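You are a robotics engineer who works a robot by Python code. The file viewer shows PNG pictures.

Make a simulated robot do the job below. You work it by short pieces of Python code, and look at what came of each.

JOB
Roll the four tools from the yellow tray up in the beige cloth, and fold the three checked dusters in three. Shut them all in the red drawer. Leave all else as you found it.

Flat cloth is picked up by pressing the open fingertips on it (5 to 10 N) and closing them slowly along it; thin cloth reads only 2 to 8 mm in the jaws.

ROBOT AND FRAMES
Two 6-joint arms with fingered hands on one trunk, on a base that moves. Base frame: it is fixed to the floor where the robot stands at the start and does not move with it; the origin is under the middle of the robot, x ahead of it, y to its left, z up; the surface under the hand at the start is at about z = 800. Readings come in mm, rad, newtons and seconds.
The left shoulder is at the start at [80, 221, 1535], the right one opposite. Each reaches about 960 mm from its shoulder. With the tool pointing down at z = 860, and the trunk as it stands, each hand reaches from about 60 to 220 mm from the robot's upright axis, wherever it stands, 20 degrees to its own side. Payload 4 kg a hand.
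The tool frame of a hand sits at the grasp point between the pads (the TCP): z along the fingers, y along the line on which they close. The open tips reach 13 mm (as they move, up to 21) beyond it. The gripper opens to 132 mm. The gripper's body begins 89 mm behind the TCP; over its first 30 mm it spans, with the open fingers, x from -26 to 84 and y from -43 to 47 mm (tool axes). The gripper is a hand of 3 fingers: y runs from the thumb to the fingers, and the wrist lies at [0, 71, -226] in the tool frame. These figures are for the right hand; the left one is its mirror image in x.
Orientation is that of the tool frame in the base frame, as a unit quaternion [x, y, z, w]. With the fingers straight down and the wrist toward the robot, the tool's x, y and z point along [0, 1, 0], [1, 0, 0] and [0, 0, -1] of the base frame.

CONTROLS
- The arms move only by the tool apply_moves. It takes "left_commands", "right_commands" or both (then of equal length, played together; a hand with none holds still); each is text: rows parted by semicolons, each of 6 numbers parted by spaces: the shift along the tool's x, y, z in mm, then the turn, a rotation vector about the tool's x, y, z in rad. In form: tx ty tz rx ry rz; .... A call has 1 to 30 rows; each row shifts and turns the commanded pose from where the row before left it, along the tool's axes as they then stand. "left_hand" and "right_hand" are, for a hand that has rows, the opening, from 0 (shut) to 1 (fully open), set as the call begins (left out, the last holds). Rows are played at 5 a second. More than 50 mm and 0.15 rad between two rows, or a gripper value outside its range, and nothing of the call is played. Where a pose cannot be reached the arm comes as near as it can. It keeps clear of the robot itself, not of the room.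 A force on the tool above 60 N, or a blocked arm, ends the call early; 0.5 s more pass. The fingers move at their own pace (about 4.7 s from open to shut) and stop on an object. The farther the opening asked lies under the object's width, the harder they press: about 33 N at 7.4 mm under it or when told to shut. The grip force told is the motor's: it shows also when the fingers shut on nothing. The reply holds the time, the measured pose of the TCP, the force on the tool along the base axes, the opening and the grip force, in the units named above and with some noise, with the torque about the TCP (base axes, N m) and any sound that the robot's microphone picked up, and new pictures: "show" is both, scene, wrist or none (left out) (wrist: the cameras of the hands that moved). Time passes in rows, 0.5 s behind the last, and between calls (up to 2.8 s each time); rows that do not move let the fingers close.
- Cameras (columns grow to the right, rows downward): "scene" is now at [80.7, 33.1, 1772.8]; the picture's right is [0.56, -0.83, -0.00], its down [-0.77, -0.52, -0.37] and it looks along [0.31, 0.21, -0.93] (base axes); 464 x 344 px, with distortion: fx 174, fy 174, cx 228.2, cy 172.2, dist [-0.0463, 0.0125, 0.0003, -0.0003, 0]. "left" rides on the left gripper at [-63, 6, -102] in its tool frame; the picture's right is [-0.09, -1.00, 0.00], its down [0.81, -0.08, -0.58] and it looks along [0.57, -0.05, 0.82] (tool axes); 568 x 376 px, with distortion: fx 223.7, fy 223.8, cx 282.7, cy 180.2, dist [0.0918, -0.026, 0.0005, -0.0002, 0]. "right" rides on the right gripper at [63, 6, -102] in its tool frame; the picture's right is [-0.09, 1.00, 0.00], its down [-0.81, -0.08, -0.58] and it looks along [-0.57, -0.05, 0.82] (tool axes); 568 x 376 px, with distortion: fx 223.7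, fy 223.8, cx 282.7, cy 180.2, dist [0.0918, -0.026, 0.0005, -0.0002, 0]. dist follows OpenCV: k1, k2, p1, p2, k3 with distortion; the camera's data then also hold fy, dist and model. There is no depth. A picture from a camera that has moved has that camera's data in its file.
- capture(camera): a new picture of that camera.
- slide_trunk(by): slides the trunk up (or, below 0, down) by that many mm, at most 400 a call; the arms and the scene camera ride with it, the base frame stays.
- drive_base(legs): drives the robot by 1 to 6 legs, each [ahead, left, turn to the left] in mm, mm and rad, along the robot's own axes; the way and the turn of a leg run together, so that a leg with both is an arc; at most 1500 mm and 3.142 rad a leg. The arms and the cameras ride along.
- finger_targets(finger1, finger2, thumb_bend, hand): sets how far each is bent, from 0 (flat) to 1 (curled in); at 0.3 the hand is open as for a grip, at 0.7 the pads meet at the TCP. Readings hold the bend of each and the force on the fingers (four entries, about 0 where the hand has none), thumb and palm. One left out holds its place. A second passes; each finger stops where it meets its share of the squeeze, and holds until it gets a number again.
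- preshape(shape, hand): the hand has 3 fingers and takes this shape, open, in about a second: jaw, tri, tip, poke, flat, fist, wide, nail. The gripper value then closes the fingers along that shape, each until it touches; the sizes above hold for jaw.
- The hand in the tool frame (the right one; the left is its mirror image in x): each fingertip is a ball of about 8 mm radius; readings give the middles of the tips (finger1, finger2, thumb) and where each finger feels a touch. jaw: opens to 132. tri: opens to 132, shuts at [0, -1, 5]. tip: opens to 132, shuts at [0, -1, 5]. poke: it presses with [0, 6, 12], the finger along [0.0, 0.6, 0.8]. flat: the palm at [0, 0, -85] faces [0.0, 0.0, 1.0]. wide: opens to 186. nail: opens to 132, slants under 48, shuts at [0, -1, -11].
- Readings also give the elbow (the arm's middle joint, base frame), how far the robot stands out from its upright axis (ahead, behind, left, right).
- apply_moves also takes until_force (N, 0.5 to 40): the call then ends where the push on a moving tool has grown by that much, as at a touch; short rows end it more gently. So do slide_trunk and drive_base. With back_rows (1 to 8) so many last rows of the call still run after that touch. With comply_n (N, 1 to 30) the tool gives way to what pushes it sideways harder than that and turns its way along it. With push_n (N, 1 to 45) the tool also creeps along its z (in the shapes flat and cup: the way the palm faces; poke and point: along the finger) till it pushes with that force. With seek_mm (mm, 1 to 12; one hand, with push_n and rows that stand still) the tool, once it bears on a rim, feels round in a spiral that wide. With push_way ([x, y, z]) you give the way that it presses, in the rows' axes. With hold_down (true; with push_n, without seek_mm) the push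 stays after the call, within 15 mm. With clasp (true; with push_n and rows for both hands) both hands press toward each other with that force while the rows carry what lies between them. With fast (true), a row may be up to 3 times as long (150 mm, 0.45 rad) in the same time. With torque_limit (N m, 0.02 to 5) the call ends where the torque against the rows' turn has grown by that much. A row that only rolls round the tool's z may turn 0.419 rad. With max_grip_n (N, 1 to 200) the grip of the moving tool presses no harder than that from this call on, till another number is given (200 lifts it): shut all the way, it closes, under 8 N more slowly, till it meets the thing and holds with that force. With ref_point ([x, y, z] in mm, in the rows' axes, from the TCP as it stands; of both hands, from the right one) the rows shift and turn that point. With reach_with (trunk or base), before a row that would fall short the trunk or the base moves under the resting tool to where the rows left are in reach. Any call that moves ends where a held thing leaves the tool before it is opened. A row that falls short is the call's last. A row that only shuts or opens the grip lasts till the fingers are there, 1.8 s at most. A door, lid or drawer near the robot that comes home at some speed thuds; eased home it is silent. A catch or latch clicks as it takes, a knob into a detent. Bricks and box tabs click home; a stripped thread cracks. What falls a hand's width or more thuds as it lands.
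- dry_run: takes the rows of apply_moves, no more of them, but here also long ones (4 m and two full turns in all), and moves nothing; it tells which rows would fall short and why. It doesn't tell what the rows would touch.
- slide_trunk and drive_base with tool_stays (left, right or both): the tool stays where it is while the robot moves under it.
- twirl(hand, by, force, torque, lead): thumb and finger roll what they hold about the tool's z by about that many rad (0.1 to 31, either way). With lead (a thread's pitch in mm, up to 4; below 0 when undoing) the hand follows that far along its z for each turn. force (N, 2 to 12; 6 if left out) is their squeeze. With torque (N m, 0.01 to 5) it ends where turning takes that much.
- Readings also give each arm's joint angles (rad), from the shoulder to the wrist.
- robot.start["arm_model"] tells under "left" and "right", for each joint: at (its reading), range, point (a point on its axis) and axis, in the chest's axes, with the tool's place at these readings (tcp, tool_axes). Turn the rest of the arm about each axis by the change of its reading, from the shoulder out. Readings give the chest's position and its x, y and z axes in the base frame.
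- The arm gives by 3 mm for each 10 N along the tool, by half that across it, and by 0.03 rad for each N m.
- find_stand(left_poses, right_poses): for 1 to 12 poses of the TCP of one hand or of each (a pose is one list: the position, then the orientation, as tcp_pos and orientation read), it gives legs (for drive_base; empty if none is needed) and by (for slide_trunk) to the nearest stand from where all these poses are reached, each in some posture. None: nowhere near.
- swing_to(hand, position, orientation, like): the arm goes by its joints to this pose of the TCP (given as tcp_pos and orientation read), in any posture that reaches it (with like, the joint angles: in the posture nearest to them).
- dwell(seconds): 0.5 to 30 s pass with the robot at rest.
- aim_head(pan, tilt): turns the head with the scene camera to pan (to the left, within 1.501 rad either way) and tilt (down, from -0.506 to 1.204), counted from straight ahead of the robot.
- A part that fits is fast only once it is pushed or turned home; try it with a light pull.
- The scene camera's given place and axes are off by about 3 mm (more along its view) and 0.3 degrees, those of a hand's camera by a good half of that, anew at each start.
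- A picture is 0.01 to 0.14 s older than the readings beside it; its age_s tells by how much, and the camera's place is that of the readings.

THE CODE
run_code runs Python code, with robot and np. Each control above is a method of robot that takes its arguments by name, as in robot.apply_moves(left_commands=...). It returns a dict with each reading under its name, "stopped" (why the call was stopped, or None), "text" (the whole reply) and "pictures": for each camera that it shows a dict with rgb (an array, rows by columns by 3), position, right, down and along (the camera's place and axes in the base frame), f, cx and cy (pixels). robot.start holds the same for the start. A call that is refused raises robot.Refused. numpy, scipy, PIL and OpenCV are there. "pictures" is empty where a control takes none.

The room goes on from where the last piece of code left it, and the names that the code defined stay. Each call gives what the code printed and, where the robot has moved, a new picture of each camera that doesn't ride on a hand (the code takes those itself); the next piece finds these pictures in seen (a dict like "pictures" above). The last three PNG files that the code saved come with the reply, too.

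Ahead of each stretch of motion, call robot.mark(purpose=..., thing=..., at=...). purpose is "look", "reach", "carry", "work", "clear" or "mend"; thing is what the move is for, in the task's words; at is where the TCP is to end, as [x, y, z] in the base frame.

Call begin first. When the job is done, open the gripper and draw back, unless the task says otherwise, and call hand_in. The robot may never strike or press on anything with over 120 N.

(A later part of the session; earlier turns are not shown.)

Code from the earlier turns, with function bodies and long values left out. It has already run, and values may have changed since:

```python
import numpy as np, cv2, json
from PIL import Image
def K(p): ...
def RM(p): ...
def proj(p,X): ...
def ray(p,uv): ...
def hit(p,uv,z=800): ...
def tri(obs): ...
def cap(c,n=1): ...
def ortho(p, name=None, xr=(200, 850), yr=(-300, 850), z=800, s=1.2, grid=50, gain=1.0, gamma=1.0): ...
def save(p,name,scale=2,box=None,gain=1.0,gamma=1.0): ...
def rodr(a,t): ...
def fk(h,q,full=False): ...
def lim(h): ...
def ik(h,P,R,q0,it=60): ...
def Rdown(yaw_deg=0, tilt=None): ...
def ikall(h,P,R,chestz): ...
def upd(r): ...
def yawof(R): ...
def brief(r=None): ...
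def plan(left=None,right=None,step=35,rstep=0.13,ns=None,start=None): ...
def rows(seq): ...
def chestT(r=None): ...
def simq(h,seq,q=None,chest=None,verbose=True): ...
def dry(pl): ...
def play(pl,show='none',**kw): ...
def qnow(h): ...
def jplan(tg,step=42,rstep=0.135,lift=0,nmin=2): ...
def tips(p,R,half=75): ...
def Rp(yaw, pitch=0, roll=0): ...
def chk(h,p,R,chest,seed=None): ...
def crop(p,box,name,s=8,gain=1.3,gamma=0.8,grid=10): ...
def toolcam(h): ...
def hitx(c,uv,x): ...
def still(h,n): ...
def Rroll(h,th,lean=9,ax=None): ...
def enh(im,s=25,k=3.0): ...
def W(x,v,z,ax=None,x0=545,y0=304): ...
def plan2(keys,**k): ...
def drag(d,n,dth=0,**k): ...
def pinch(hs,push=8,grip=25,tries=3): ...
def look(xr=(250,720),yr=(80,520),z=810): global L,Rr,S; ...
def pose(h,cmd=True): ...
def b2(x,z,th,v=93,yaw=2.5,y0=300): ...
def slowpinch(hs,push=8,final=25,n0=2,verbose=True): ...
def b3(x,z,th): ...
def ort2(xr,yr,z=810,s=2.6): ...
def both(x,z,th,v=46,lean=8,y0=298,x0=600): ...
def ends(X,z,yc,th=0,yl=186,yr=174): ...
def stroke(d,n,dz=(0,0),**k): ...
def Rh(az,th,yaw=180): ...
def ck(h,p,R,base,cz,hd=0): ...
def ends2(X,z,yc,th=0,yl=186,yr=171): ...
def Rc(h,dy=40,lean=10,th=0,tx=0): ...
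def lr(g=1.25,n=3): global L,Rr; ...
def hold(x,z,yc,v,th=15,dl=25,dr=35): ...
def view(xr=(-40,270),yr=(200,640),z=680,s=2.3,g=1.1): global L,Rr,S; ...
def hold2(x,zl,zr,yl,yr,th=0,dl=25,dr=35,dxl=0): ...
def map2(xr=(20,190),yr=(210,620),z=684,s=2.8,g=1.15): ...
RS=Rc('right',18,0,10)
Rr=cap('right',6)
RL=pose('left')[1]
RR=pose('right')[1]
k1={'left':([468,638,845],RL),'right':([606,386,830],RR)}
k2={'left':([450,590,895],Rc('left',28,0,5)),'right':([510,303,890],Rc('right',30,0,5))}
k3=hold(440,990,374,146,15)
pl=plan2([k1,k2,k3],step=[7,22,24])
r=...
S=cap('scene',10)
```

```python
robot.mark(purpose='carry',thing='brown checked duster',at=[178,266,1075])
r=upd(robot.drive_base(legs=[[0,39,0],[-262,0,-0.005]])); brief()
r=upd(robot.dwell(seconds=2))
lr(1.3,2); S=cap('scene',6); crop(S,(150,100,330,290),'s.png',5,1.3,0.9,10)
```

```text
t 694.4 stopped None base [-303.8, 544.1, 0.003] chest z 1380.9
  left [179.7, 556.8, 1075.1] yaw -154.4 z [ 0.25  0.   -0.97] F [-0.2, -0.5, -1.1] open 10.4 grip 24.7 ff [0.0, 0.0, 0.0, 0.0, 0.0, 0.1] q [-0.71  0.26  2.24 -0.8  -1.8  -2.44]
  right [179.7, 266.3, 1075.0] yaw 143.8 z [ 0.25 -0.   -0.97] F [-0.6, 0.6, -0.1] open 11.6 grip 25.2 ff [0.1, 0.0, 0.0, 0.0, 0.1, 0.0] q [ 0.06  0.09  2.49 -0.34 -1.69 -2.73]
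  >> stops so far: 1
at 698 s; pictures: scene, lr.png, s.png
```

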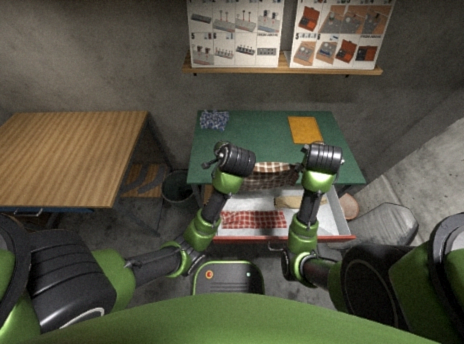

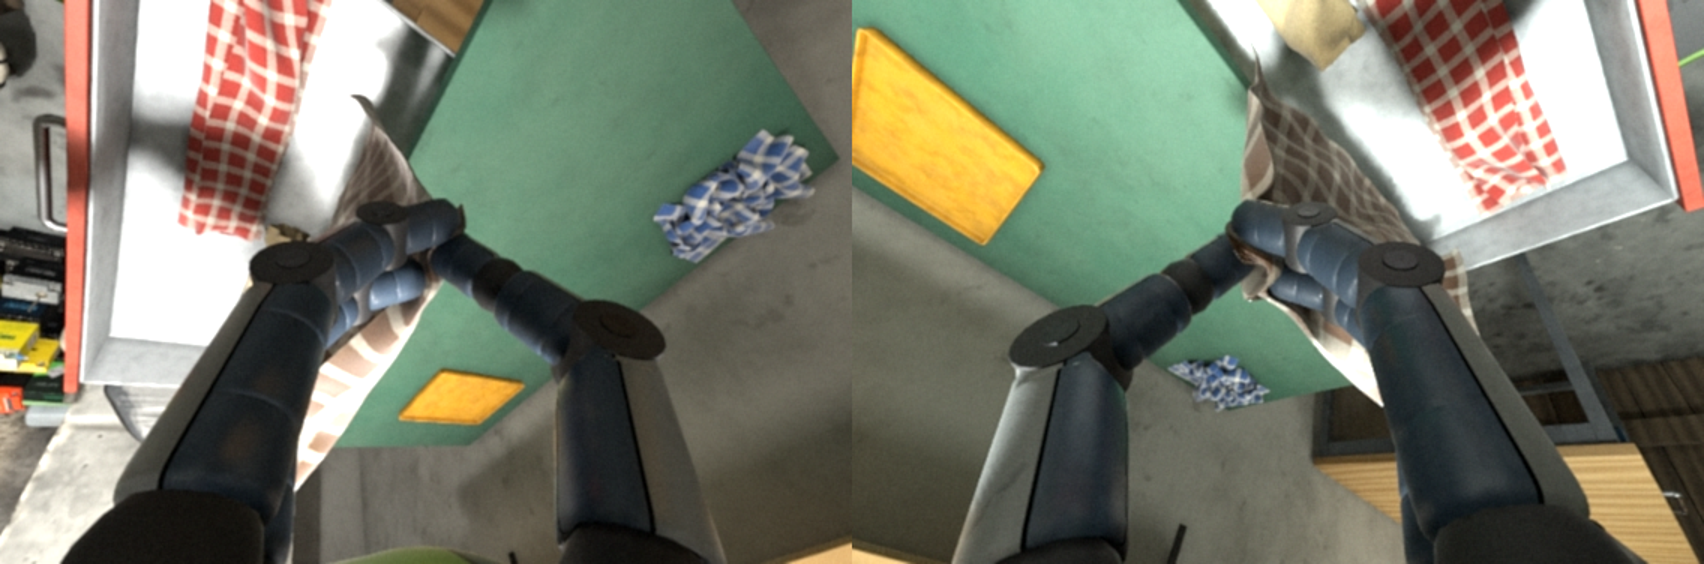

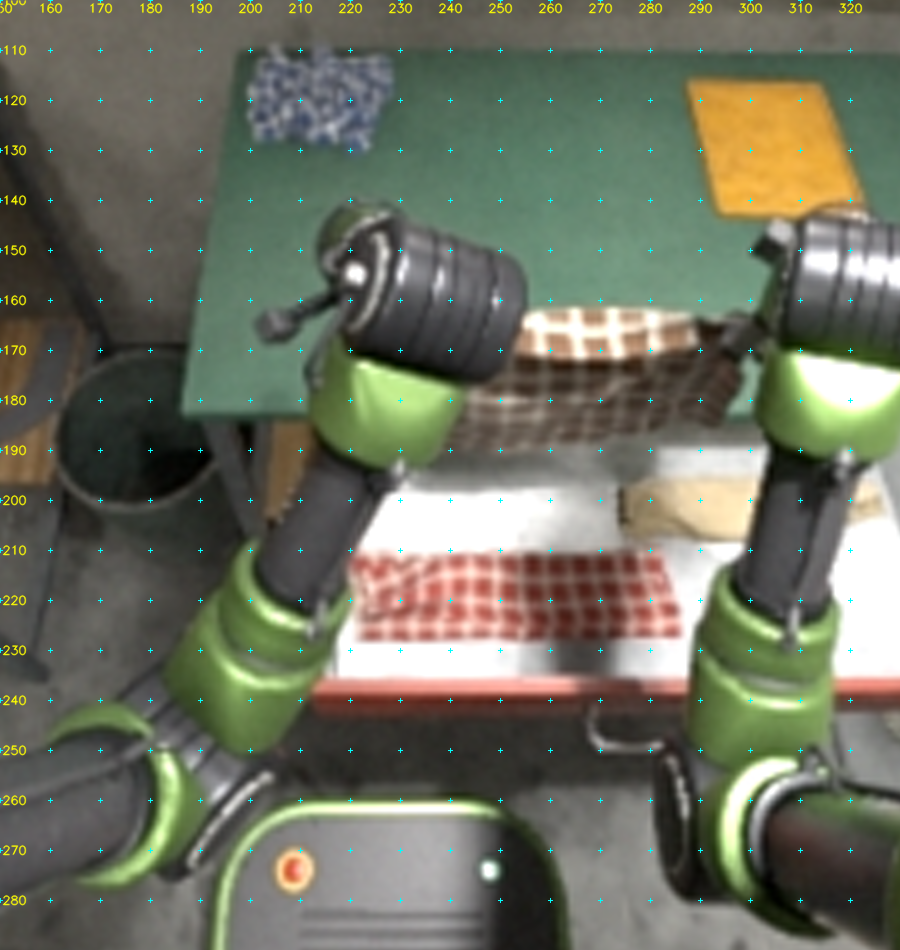

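```python
L=cap('left',4); Rr=cap('right',4); S=cap('scene',8)
crop(L,(180,40,330,190),'a.png',6,1.3,0.8,10)
crop(Rr,(240,15,440,280),'b.png',4,1.5,0.8,10)
print(tri([(Rr,np.array([268.7,30.])),(S,np.array([292.5,185.]))]))
print(tri([(L,np.array([234.7,64.7])),(Rr,np.array([406.7,170.]))]))
for uv in [(245,190),(255,190),(265,189),(275,187),(285,184.5),(292,185)]:
    p=S; d=ray(p,np.array([uv],float))[0]; o=np.array(p['position'])
    print(uv,[np.round(o+d*(x-o[0])/d[0],0).tolist() for x in (170,185,200)])
```

```text
(array([220.19398855, 216.87039405, 849.09506844]), [2.2152714198836256, 0.44494778960927867])
(array([179.97347434, 533.84175369, 817.03142887]), [1.0800623010283945, 0.8507944692427416])
(245, 190) [[170.0, 468.0, 896.0], [185.0, 464.0, 866.0], [200.0, 461.0, 836.0]]
(255, 190) [[170.0, 421.0, 896.0], [185.0, 415.0, 866.0], [200.0, 410.0, 837.0]]
(265, 189) [[170.0, 375.0, 907.0], [185.0, 368.0, 877.0], [200.0, 361.0, 848.0]]
(275, 187) [[170.0, 333.0, 927.0], [185.0, 324.0, 898.0], [200.0, 316.0, 870.0]]
(285, 184.5) [[170.0, 293.0, 951.0], [185.0, 283.0, 923.0], [200.0, 273.0, 896.0]]
(292, 185) [[170.0, 260.0, 946.0], [185.0, 249.0, 918.0], [200.0, 237.0, 891.0]]
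at 698 s; pictures: a.png, b.png
```

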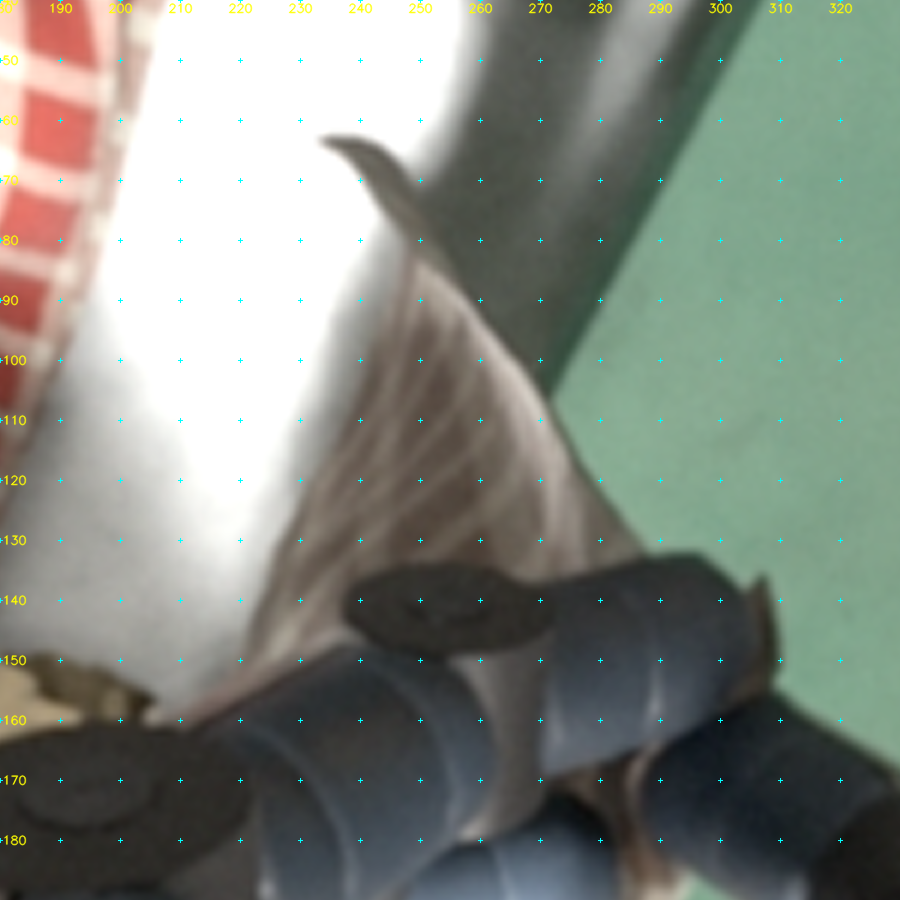

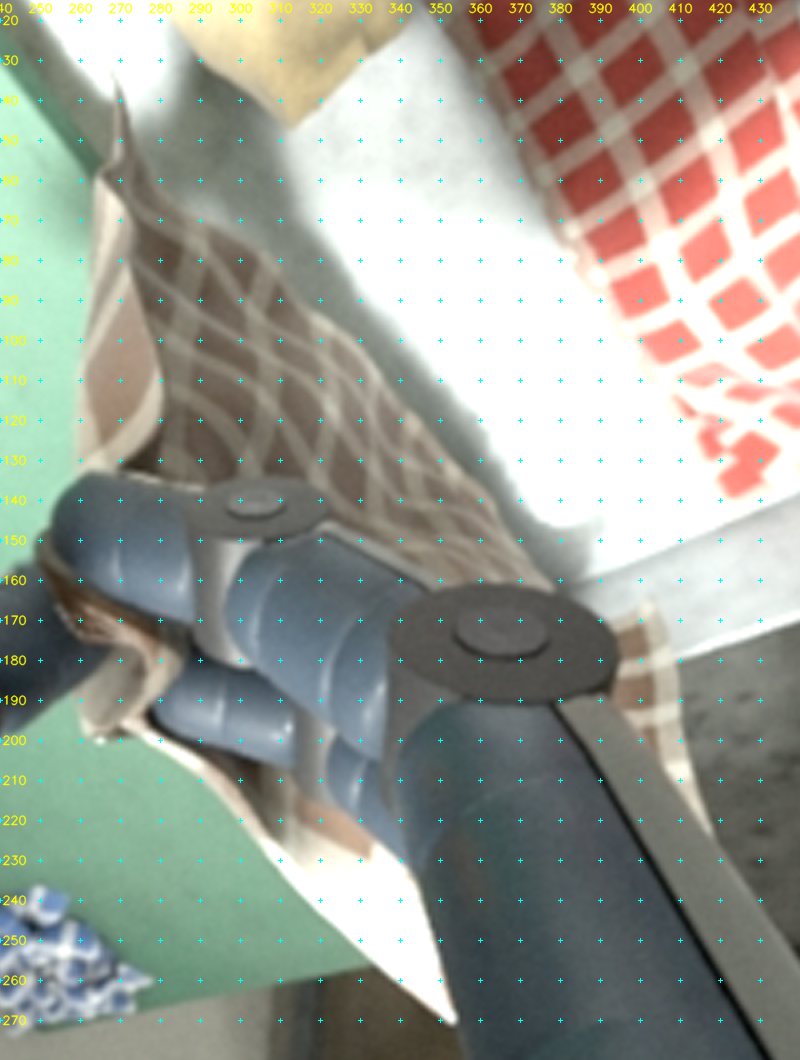

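```python
S=cap('scene',25); Rr=cap('right',10); L=cap('left',10)
crop(S,(232,152,306,200),'s.png',18,1.7,0.8,5)
crop(Rr,(245,20,395,180),'b.png',7,1.9,0.8,10)
```

```text
at 698 s; pictures: s.png, b.png
```

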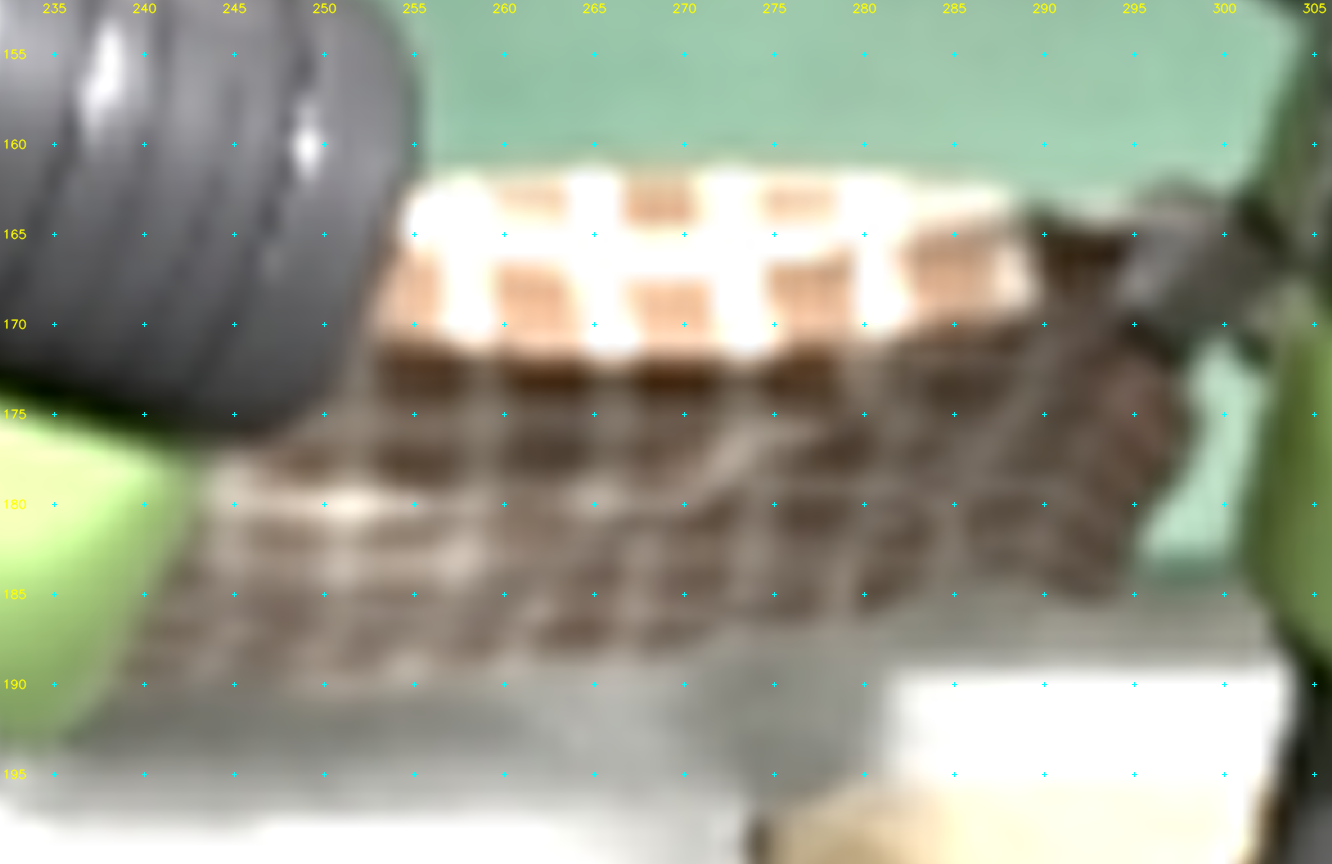

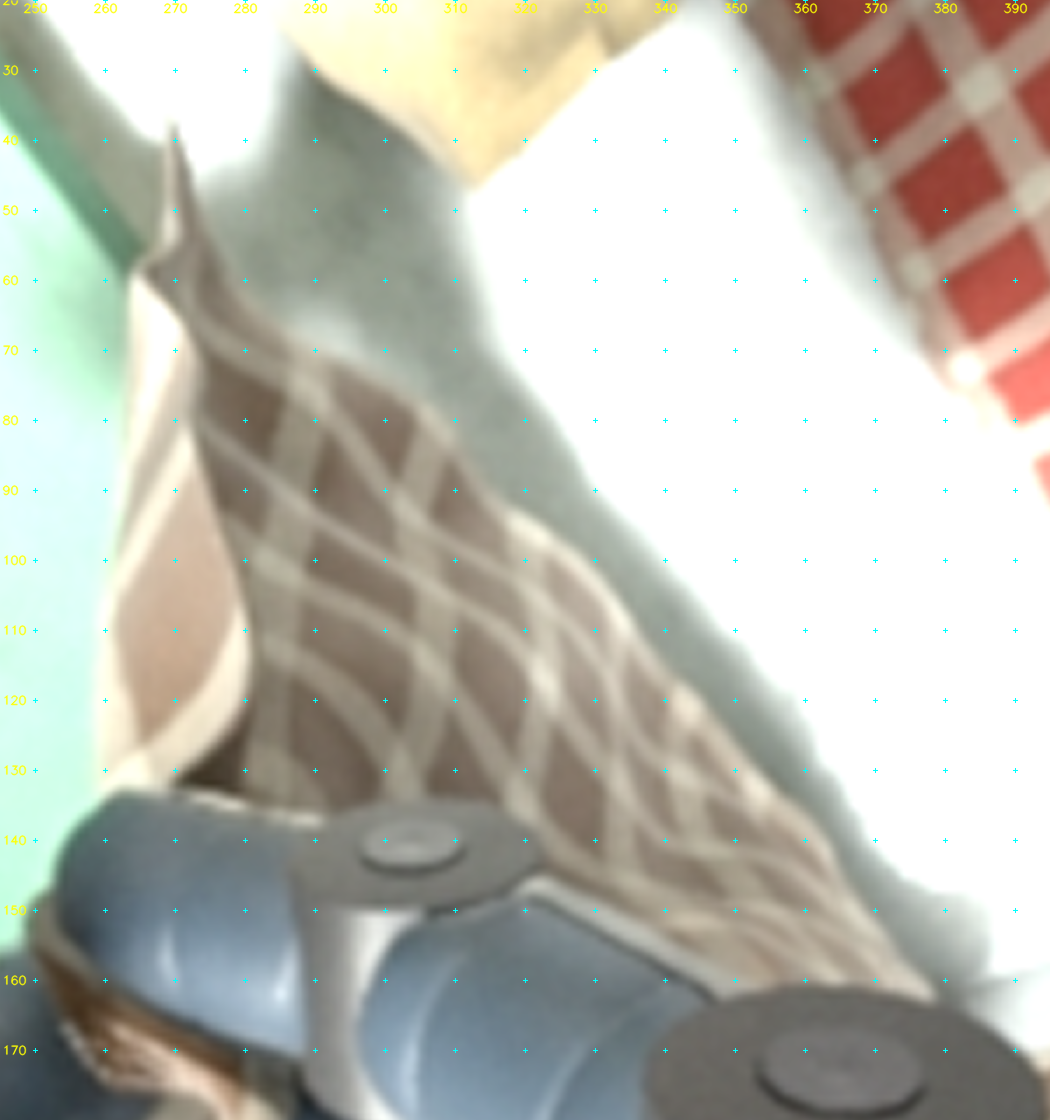

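```python
A=[(270,37),(275,57),(289,70),(306,78),(321,94),(334,109),(343,118),(352,132),(360,140)]
B=[(293.5,185.3),(289,184.5),(284.5,184.3),(278.5,186.3),(273,187),(267,188.3),(260.5,188.7),(254.5,190),(249,190.5)]
for a,b in zip(A,B):
    X,e=tri([(Rr,np.array(a,float)),(S,np.array(b,float))]); print(a,np.round(X,0),np.round(e,1))
# top flap edge
for uv in [(258,171.5),(266,172),(273.5,172),(281,171),(288.5,170)]:
    d=ray(S,np.array([uv],float))[0]; o=np.array(S['position'])
    print(uv,[np.round(o+d*(z-o[2])/d[2],0).tolist() for z in (1040,1060)])
for uv in [(258,162),(273,161.5),(288,163)]:
    d=ray(S,np.array([uv],float))[0]; o=np.array(S['position'])
    print('top',uv,[np.round(o+d*(z-o[2])/d[2],0).tolist() for z in (1040,1060)])
```

```text
(270, 37) [213. 221. 867.] [2.3 0.5]
(275, 57) [224. 240. 859.] [3.4 0.7]
(289, 70) [222. 262. 860.] [1.  0.2]
(306, 78) [218. 288. 841.] [0.6 0.2]
(321, 94) [213. 318. 844.] [0.4 0.1]
(334, 109) [210. 349. 839.] [1.  0.3]
(343, 118) [215. 378. 821.] [0.6 0.2]
(352, 132) [214. 410. 816.] [1.8 0.5]
(360, 140) [214. 438. 806.] [1.1 0.4]
(258, 171.5) [[181.0, 426.0, 1040.0], [168.0, 430.0, 1060.0]]
(266, 172) [[179.0, 394.0, 1040.0], [166.0, 399.0, 1060.0]]
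(273.5, 172) [[179.0, 363.0, 1040.0], [166.0, 370.0, 1060.0]]
(281, 171) [[184.0, 332.0, 1040.0], [171.0, 339.0, 1060.0]]
(288.5, 170) [[189.0, 300.0, 1040.0], [175.0, 309.0, 1060.0]]
top (258, 162) [[228.0, 422.0, 1040.0], [214.0, 426.0, 1060.0]]
top (273, 161.5) [[231.0, 358.0, 1040.0], [217.0, 365.0, 1060.0]]
top (288, 163) [[224.0, 296.0, 1040.0], [209.0, 304.0, 1060.0]]
at 698 s; pictures: none, as the robot has not moved
```

```python
ks=[hold2(265,1105,1072,558,262,15),hold2(305,1072,1038,558,262,17),hold2(385,1010,980,558,262,22),hold2(465,905,885,558,262,26),hold2(485,858,850,558,262,28)]
pl=plan2(ks,step=[22,16,16,18,16]); print(len(pl['left'])); dry(pl)
for h in ('left','right'):
    print(h, ck(h,ks[-1][h][0],ks[-1][h][1],(-304,544),1381,0.003) if True else '')
print(ck('left',[360,565,812],Rc('left',38,0,tx=-1),(-304,544),1381,0.003)); print(ck('right',[360,255,812],Rc('right',38,0,tx=-1),(-304,544),1381,0.003))
```

```text
29
every row is in reach
left fingertips at the last pose, as now bent (base frame): [[485.0, 571.0, 855.0], [485.0, 545.0, 859.0], [494.0, 563.0, 863.0]]
right fingertips at the last pose, as now bent (base frame): [[484.0, 249.0, 846.0], [488.0, 275.0, 850.0], [496.0, 254.0, 855.0]]
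left ok 0.71(j2)
right ok 0.96(j5)
ok 0.78(j4)
ok 0.57(j5)
at 698 s; pictures: scene
```

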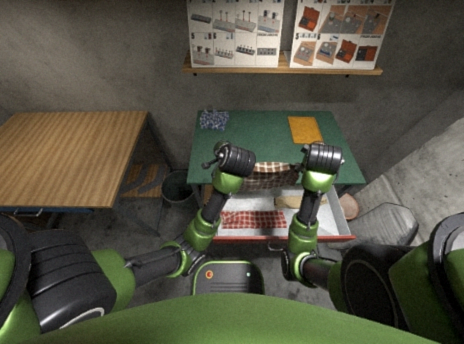

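```python
robot.mark(purpose='mend',thing='brown checked duster',at=[485,262,850])
r=play(pl); brief()
lr(1.3,4); S=cap('scene',16); ortho(S,'o2.png',xr=(250,600),yr=(180,650),z=803,s=2.2,grid=20,gain=1.4,gamma=0.9);
```

```text
t 704.5 stopped None base [-303.7, 544.1, 0.003] chest z 1380.9
  left [485.8, 558.7, 858.5] yaw -152.0 z [ 0.47  0.   -0.88] F [0.6, -0.5, -1.2] open 10.4 grip 24.9 ff [0.0, 0.0, 0.0, 0.0, 0.0, 0.1] q [-0.42  0.65  0.8  -1.08 -0.75 -1.65]
  right [485.9, 261.9, 849.4] yaw 141.6 z [ 0.47  0.01 -0.88] F [-1.2, -0.1, -0.2] open 11.3 grip 25.0 ff [0.0, 0.0, 0.0, 0.0, 0.0, 0.1] q [ 0.04  0.48  1.08 -0.68 -0.56 -2.07]
  >> left joints allow a turn about the tool's z of: [0.524, -0.698]
  >> right joints allow a turn about the tool's z of: [1.92, -0.349]
  >> stops so far: 1
at 704 s; pictures: scene, lr.png, o2.png
```

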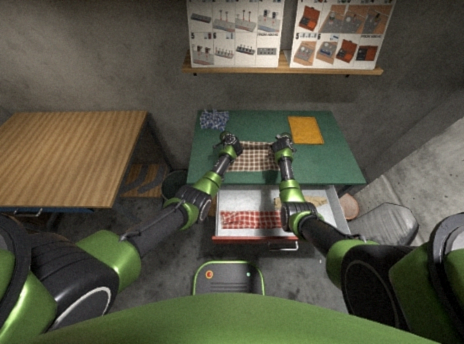

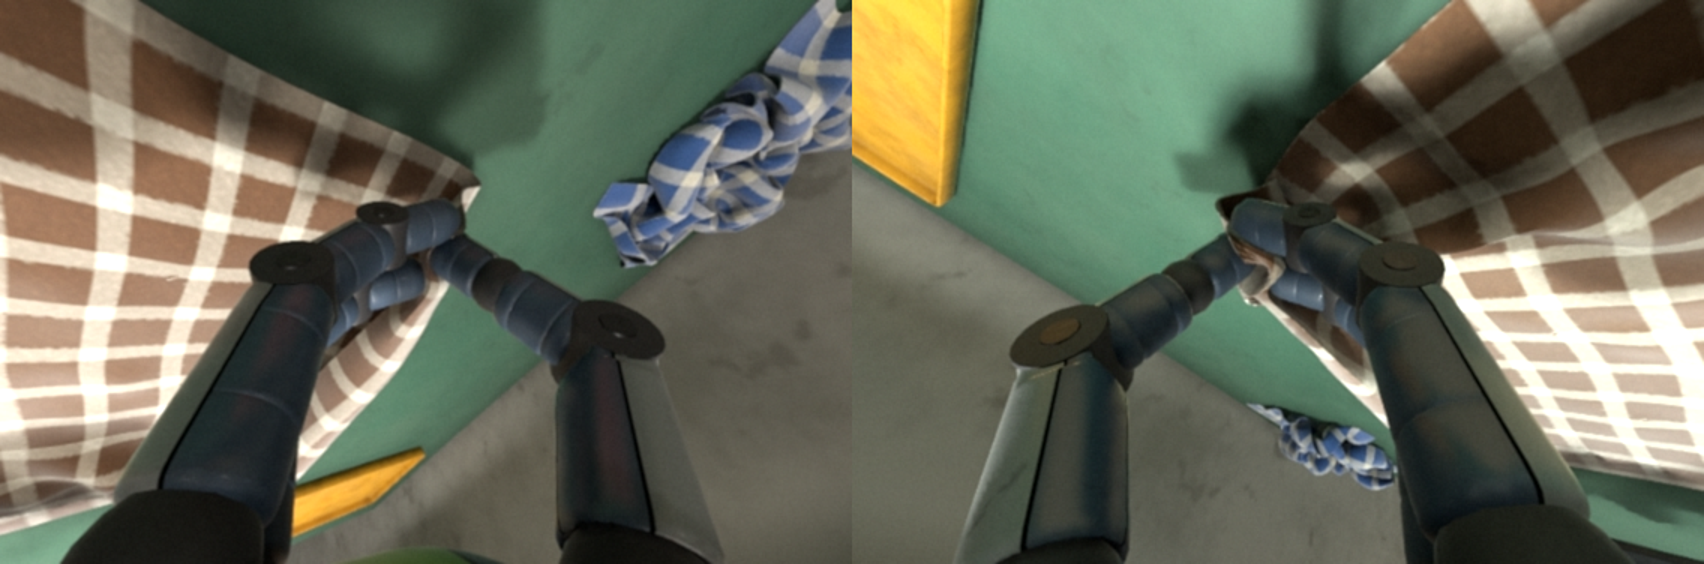

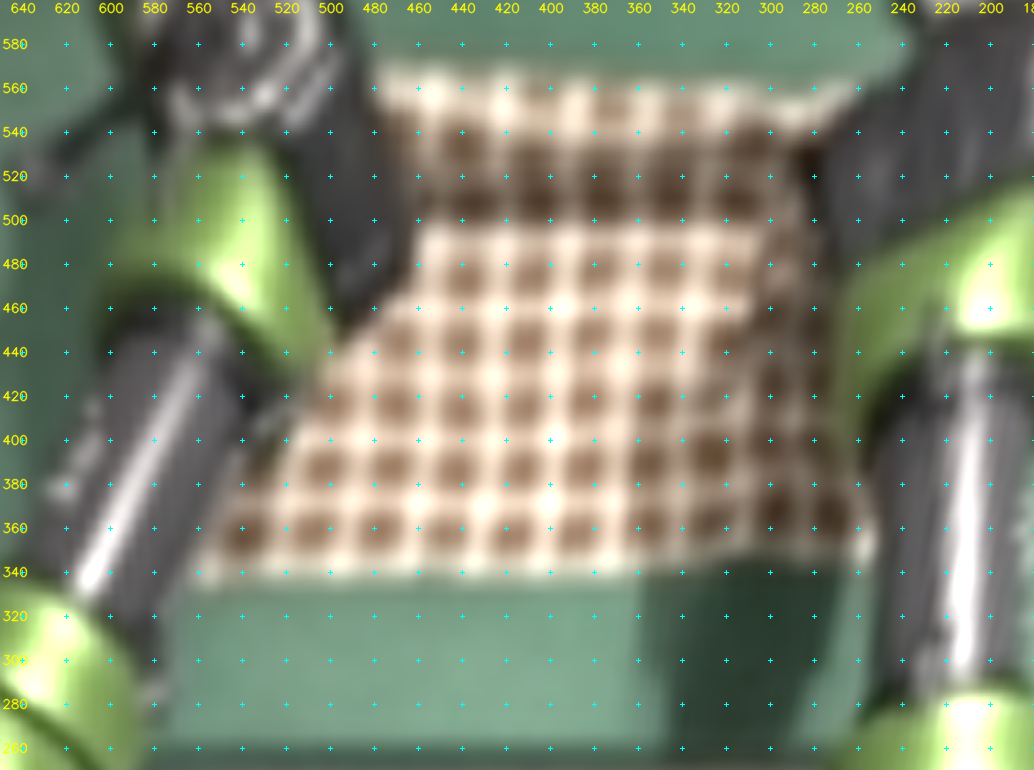

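```python
r=play(still(['left','right'],4),left_hand=0.45,right_hand=0.45)
robot.mark(purpose='reach',thing='brown checked duster',at=[365,545,815])
RL=Rc('left',40,0,tx=-1); RR=Rc('right',40,0,tx=-1)
k1=hold2(485,892,886,558,262,24)
k2={'left':([362,552,868],RL),'right':([368,256,868],RR)}
pl=plan2([k1,k2],step=[12,20]); dry(pl)
r=play(pl); brief()
lr(1.3,8); S=cap('scene',16); ortho(S,'o2.png',xr=(280,640),yr=(180,650),z=803,s=2.2,grid=20,gain=1.4,gamma=0.9)
a=ortho(L,None,xr=(300,440),yr=(480,620),z=802,s=5,grid=10,gain=1.4,gamma=0.9); b=ortho(Rr,None,xr=(300,440),yr=(190,330),z=802,s=5,grid=10,gain=1.5,gamma=0.9)
Image.fromarray(np.hstack([a,b])).save('o.png')
```

```text
every row is in reach
left fingertips at the last pose, as now bent (base frame): [[325.0, 538.0, 862.0], [341.0, 519.0, 863.0], [392.0, 577.0, 863.0]]
right fingertips at the last pose, as now bent (base frame): [[331.0, 271.0, 865.0], [346.0, 289.0, 864.0], [397.0, 231.0, 864.0]]
t 708.8 stopped None base [-303.8, 544.1, 0.003] chest z 1380.9
  left [361.6, 552.3, 867.6] yaw -140.4 z [-0.01 -0.01 -1.  ] F [-0.7, 0.2, -0.2] open 59.2 grip 0.0 ff [0.1, 0.0, 0.0, 0.0, 0.1, 0.0] q [-0.45  0.6   1.09 -0.62 -1.39 -1.98]
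  right [367.4, 256.0, 868.2] yaw 140.1 z [-0.01  0.01 -1.  ] F [0.0, 0.3, 0.9] open 60.0 grip 0.1 ff [0.1, 0.0, 0.0, 0.0, 0.0, 0.0] q [ 0.05  0.44  1.36 -0.42 -1.25 -2.47]
  >> left joints allow a turn about the tool's z of: [0.873, -1.047]
  >> right joints allow a turn about the tool's z of: [2.094, -0.349]
  >> stops so far: 1
at 709 s; pictures: scene, lr.png, o2.png, o.png
```

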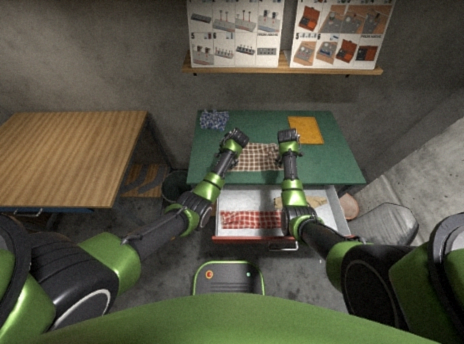

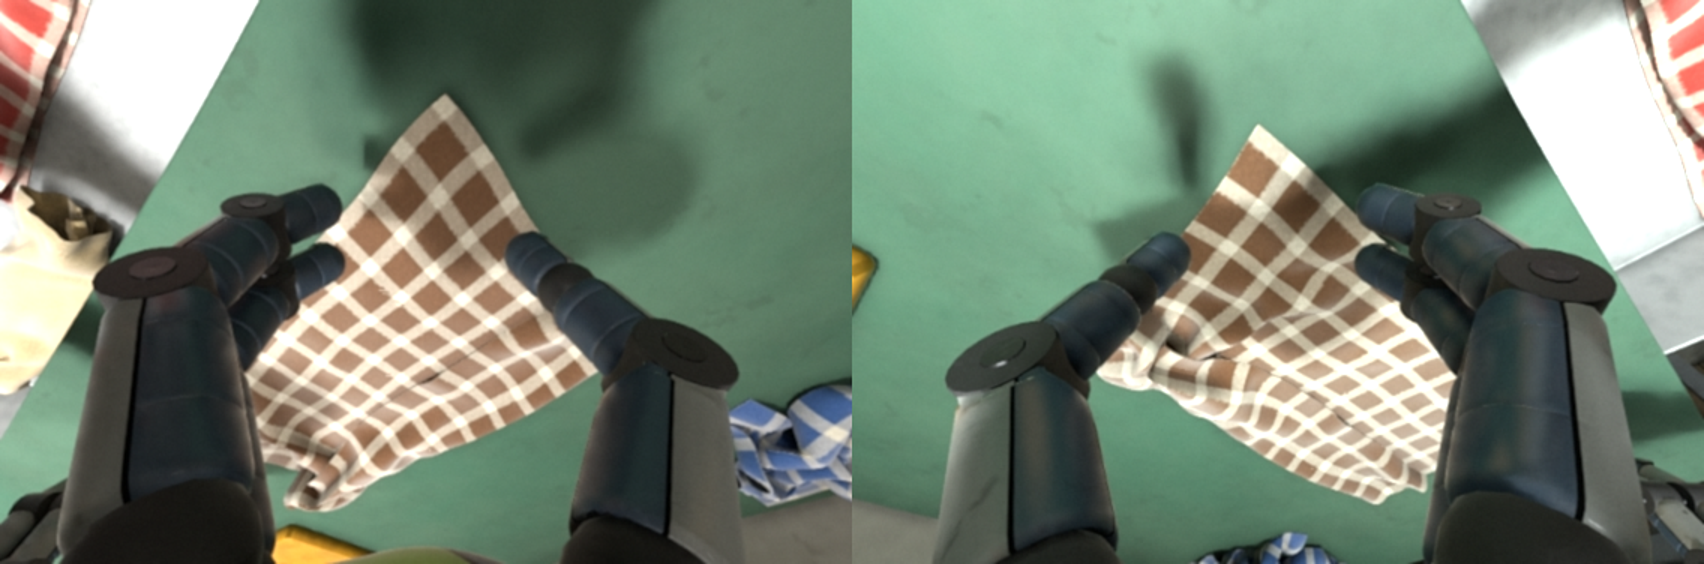

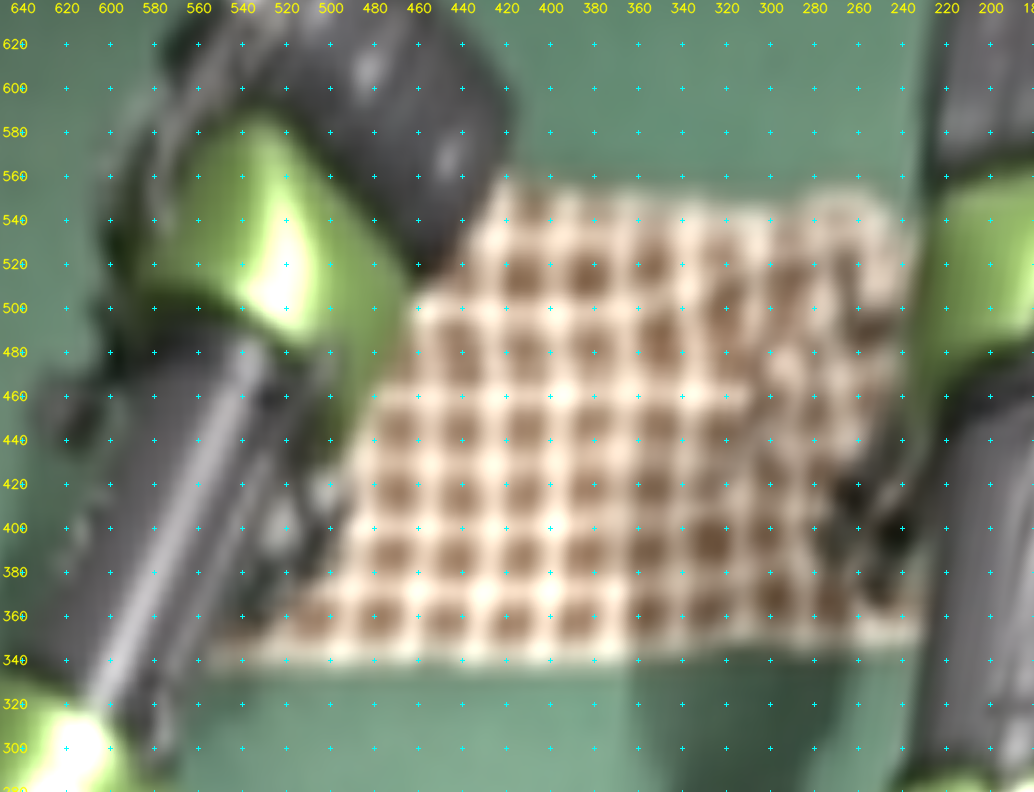

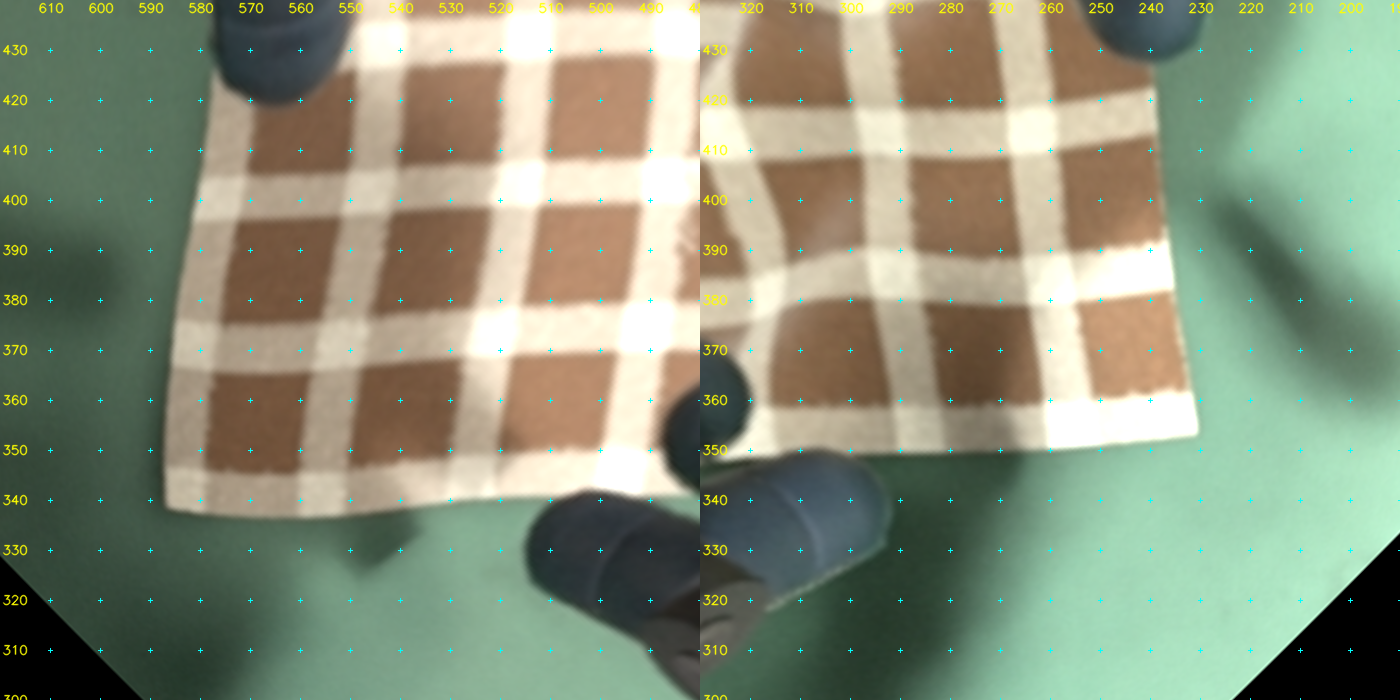

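```python
RL=Rc('left',42,0,tx=-1); RR=Rc('right',40,0,tx=-1)
pl=plan(left=[([358,564,832],RL),([357.3,565,817.5],RL)],right=[([370,254,832],RR),([370.3,254,817.5],RR)],step=[14,6])
dry(pl); r=play(pl); brief()
if abs(r['right_tcp_pos'][2]-817.5)<2 and abs(r['left_tcp_pos'][2]-817.5)<2:
    r=slowpinch(['left','right'],push=8,final=25); brief()
L=cap('left',4); Rr=cap('right',4)
Image.fromarray(np.hstack([np.clip(L['rgb'][80:260,190:400]*1.5,0,255),np.clip(Rr['rgb'][80:260,170:380]*1.5,0,255)]).astype(np.uint8)).resize((1680,720),Image.BICUBIC).save('lr.png')
```

```text
every row is in reach
left fingertips at the last pose, as now bent (base frame): [[321.0, 548.0, 812.0], [338.0, 531.0, 813.0], [386.0, 591.0, 813.0]]
right fingertips at the last pose, as now bent (base frame): [[334.0, 269.0, 814.0], [349.0, 288.0, 814.0], [400.0, 229.0, 813.0]]
t 710.4 stopped None base [-303.7, 544.1, 0.003] chest z 1380.9
  left [357.3, 565.2, 817.5] yaw -137.9 z [-0.02 -0.01 -1.  ] F [-0.6, 0.4, 0.2] open 59.2 grip 0.1 ff [0.1, 0.0, 0.0, 0.0, 0.0, 0.0] q [-0.44  0.6   0.96 -0.64 -1.31 -1.88]
  right [370.5, 253.4, 817.9] yaw 140.1 z [-0.01  0.01 -1.  ] F [-0.2, 0.8, 0.9] open 60.0 grip 0.0 ff [0.1, 0.0, 0.0, 0.0, 0.0, 0.1] q [ 0.05  0.44  1.2  -0.44 -1.11 -2.41]
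  >> left joints allow a turn about the tool's z of: [0.873, -0.698]
  >> right joints allow a turn about the tool's z of: [1.396, -0.349]
  >> stops so far: 1
  slow 0  [(8.1, 7.8, 9.4), (10.7, 7.1, 8.6)]
  firm  [(7.0, 24.6, 2.0), (0.9, 24.6, 3.6)]
t 719.8 stopped None base [-303.7, 544.1, 0.003] chest z 1380.9
  left [356.8, 564.9, 812.2] yaw -137.9 z [-0.02 -0.01 -1.  ] F [0.6, -0.4, 2.0] open 7.0 grip 24.6 ff [0.0, 0.0, 0.0, 0.1, 0.1, 0.1] q [-0.44  0.6   0.93 -0.65 -1.29 -1.86]
  right [370.6, 253.9, 813.5] yaw 140.1 z [-0.01  0.01 -1.  ] F [-1.6, 0.1, 3.6] open 0.9 grip 24.6 ff [0.0, 0.1, 0.1, 0.1, 0.0, 0.0] q [ 0.05  0.45  1.18 -0.44 -1.1  -2.4 ]
  >> left joints allow a turn about the tool's z of: [0.873, -0.698]
  >> right joints allow a turn about the tool's z of: [1.396, -0.349]
  >> stops so far: 1
at 720 s; pictures: scene, lr.png
```

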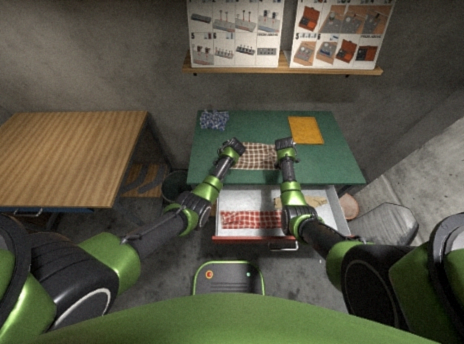

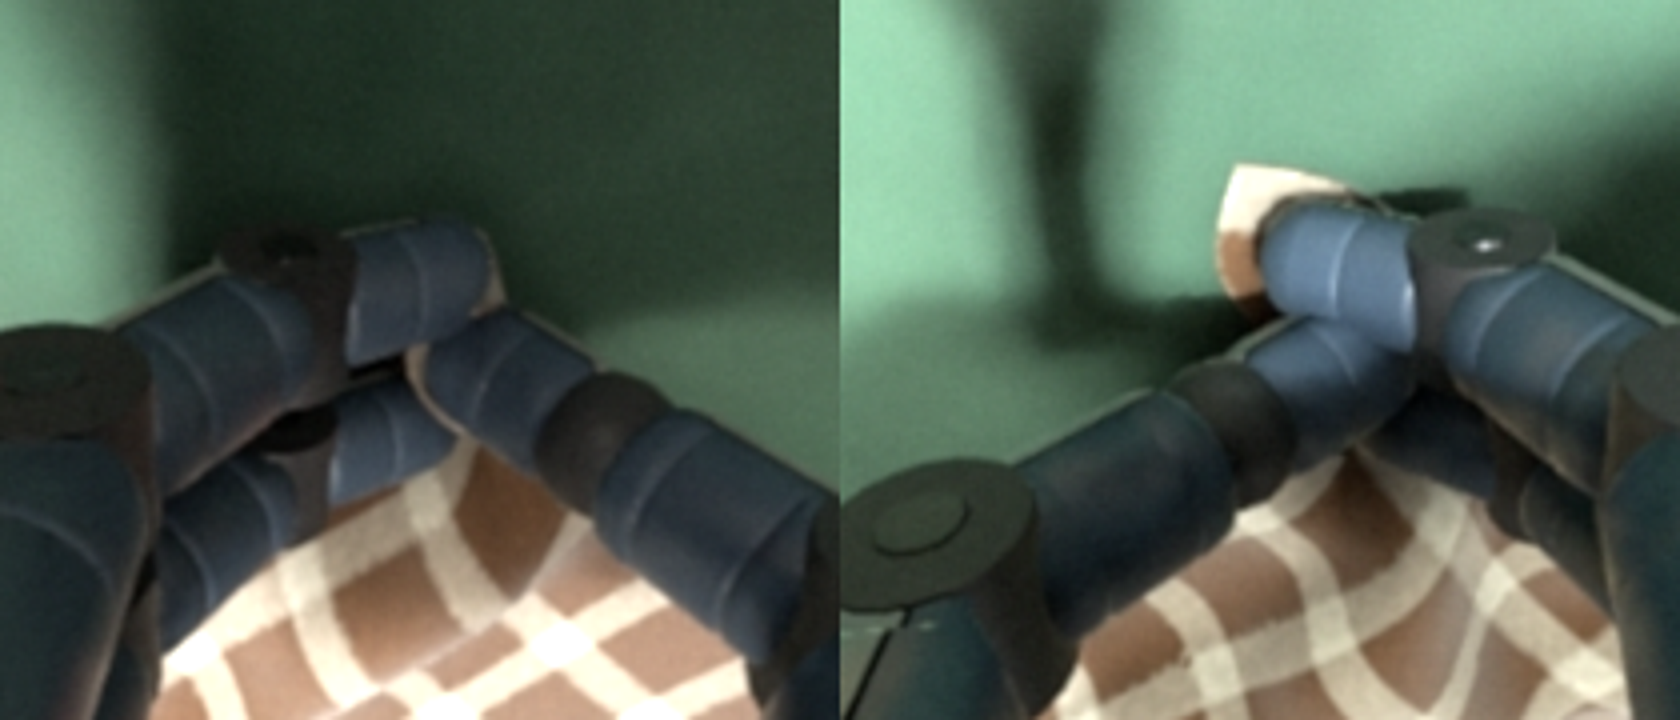

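```python
robot.mark(purpose='carry',thing='brown checked duster',at=[372,260,850])
pl=plan(left=[([358,562,826],RL),([360,559,846],RL)],right=[([371,257,826],RR),([371,260,846],RR)],ns=[3,3])
r=play(pl); brief()
lr(1.4,4)
```

```text
t 721.1 stopped stopped in row 5 (right hand): the held thing left the tool; the commanded pose is now the measured one base [-303.8, 544.1, 0.003] chest z 1380.9
  left [359.0, 560.8, 833.9] yaw -137.9 z [-0.02 -0.01 -1.  ] F [-0.5, 0.3, -0.4] open 7.0 grip 25.1 ff [0.1, 0.0, 0.0, 0.0, 0.1, 0.1] q [-0.44  0.6   0.99 -0.64 -1.34 -1.9 ]
  right [370.4, 258.5, 834.6] yaw 140.2 z [-0.01  0.02 -1.  ] F [-0.3, 0.5, 1.0] open 2.0 grip 22.8 ff [0.1, 0.0, 0.1, 0.0, 0.0, 0.0] q [ 0.05  0.44  1.25 -0.42 -1.16 -2.43]
  >> left joints allow a turn about the tool's z of: [0.873, -0.698]
  >> right joints allow a turn about the tool's z of: [1.571, -0.349]
  >> stops so far: 1
  >> stopped in row 5 (right hand): the held thing left the tool; the commanded pose is now the measured one
at 721 s; pictures: scene, lr.png
```

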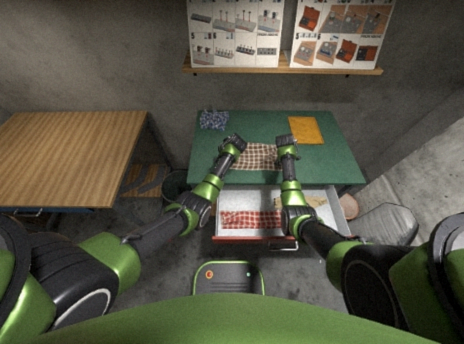

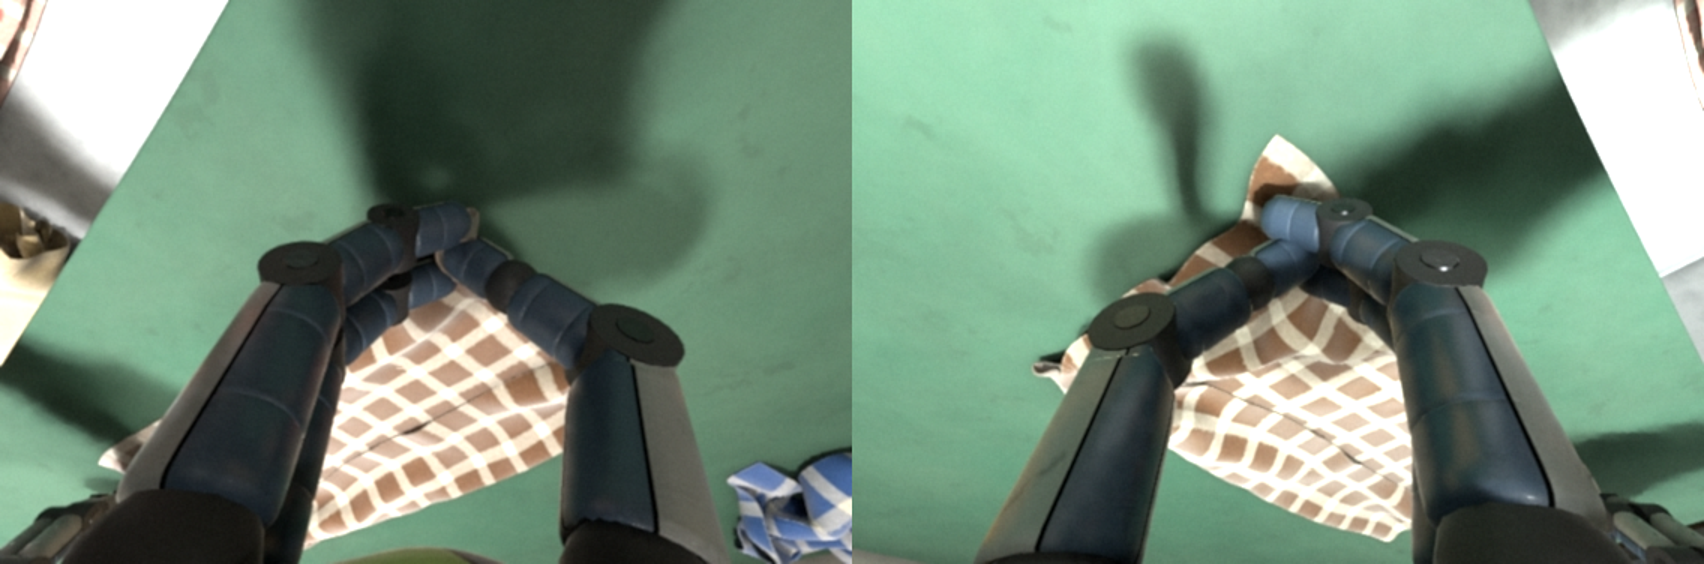

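```python
robot.mark(purpose='mend',thing='brown checked duster',at=[372,257,815])
pl=plan(right=[([371,257,840],RR)],ns=[9])
r=play(pl,right_hand=0.45); brief()
Rr=cap('right',8); crop(Rr,(160,60,410,260),'a.png',5,1.3,0.9,10)
ortho(Rr,'o.png',xr=(310,450),yr=(200,340),z=803,s=6,grid=10,gain=1.3,gamma=0.9);
```

```text
t 724.1 stopped None base [-303.8, 544.1, 0.003] chest z 1380.9
  left [359.1, 560.9, 833.5] yaw -137.9 z [-0.02 -0.01 -1.  ] F [-0.7, 0.3, -0.6] open 7.0 grip 25.2 ff [0.0, 0.0, 0.0, 0.1, 0.1, 0.0] q [-0.44  0.6   0.99 -0.64 -1.34 -1.9 ]
  right [370.7, 257.4, 840.0] yaw 140.1 z [-0.01  0.02 -1.  ] F [-0.4, 0.3, 0.6] open 58.6 grip 0.1 ff [0.0, 0.0, 0.1, 0.0, 0.1, 0.0] q [ 0.05  0.44  1.27 -0.42 -1.17 -2.44]
  >> right joints allow a turn about the tool's z of: [1.745, -0.349]
  >> stops so far: 1
at 724 s; pictures: scene, a.png, o.png
```

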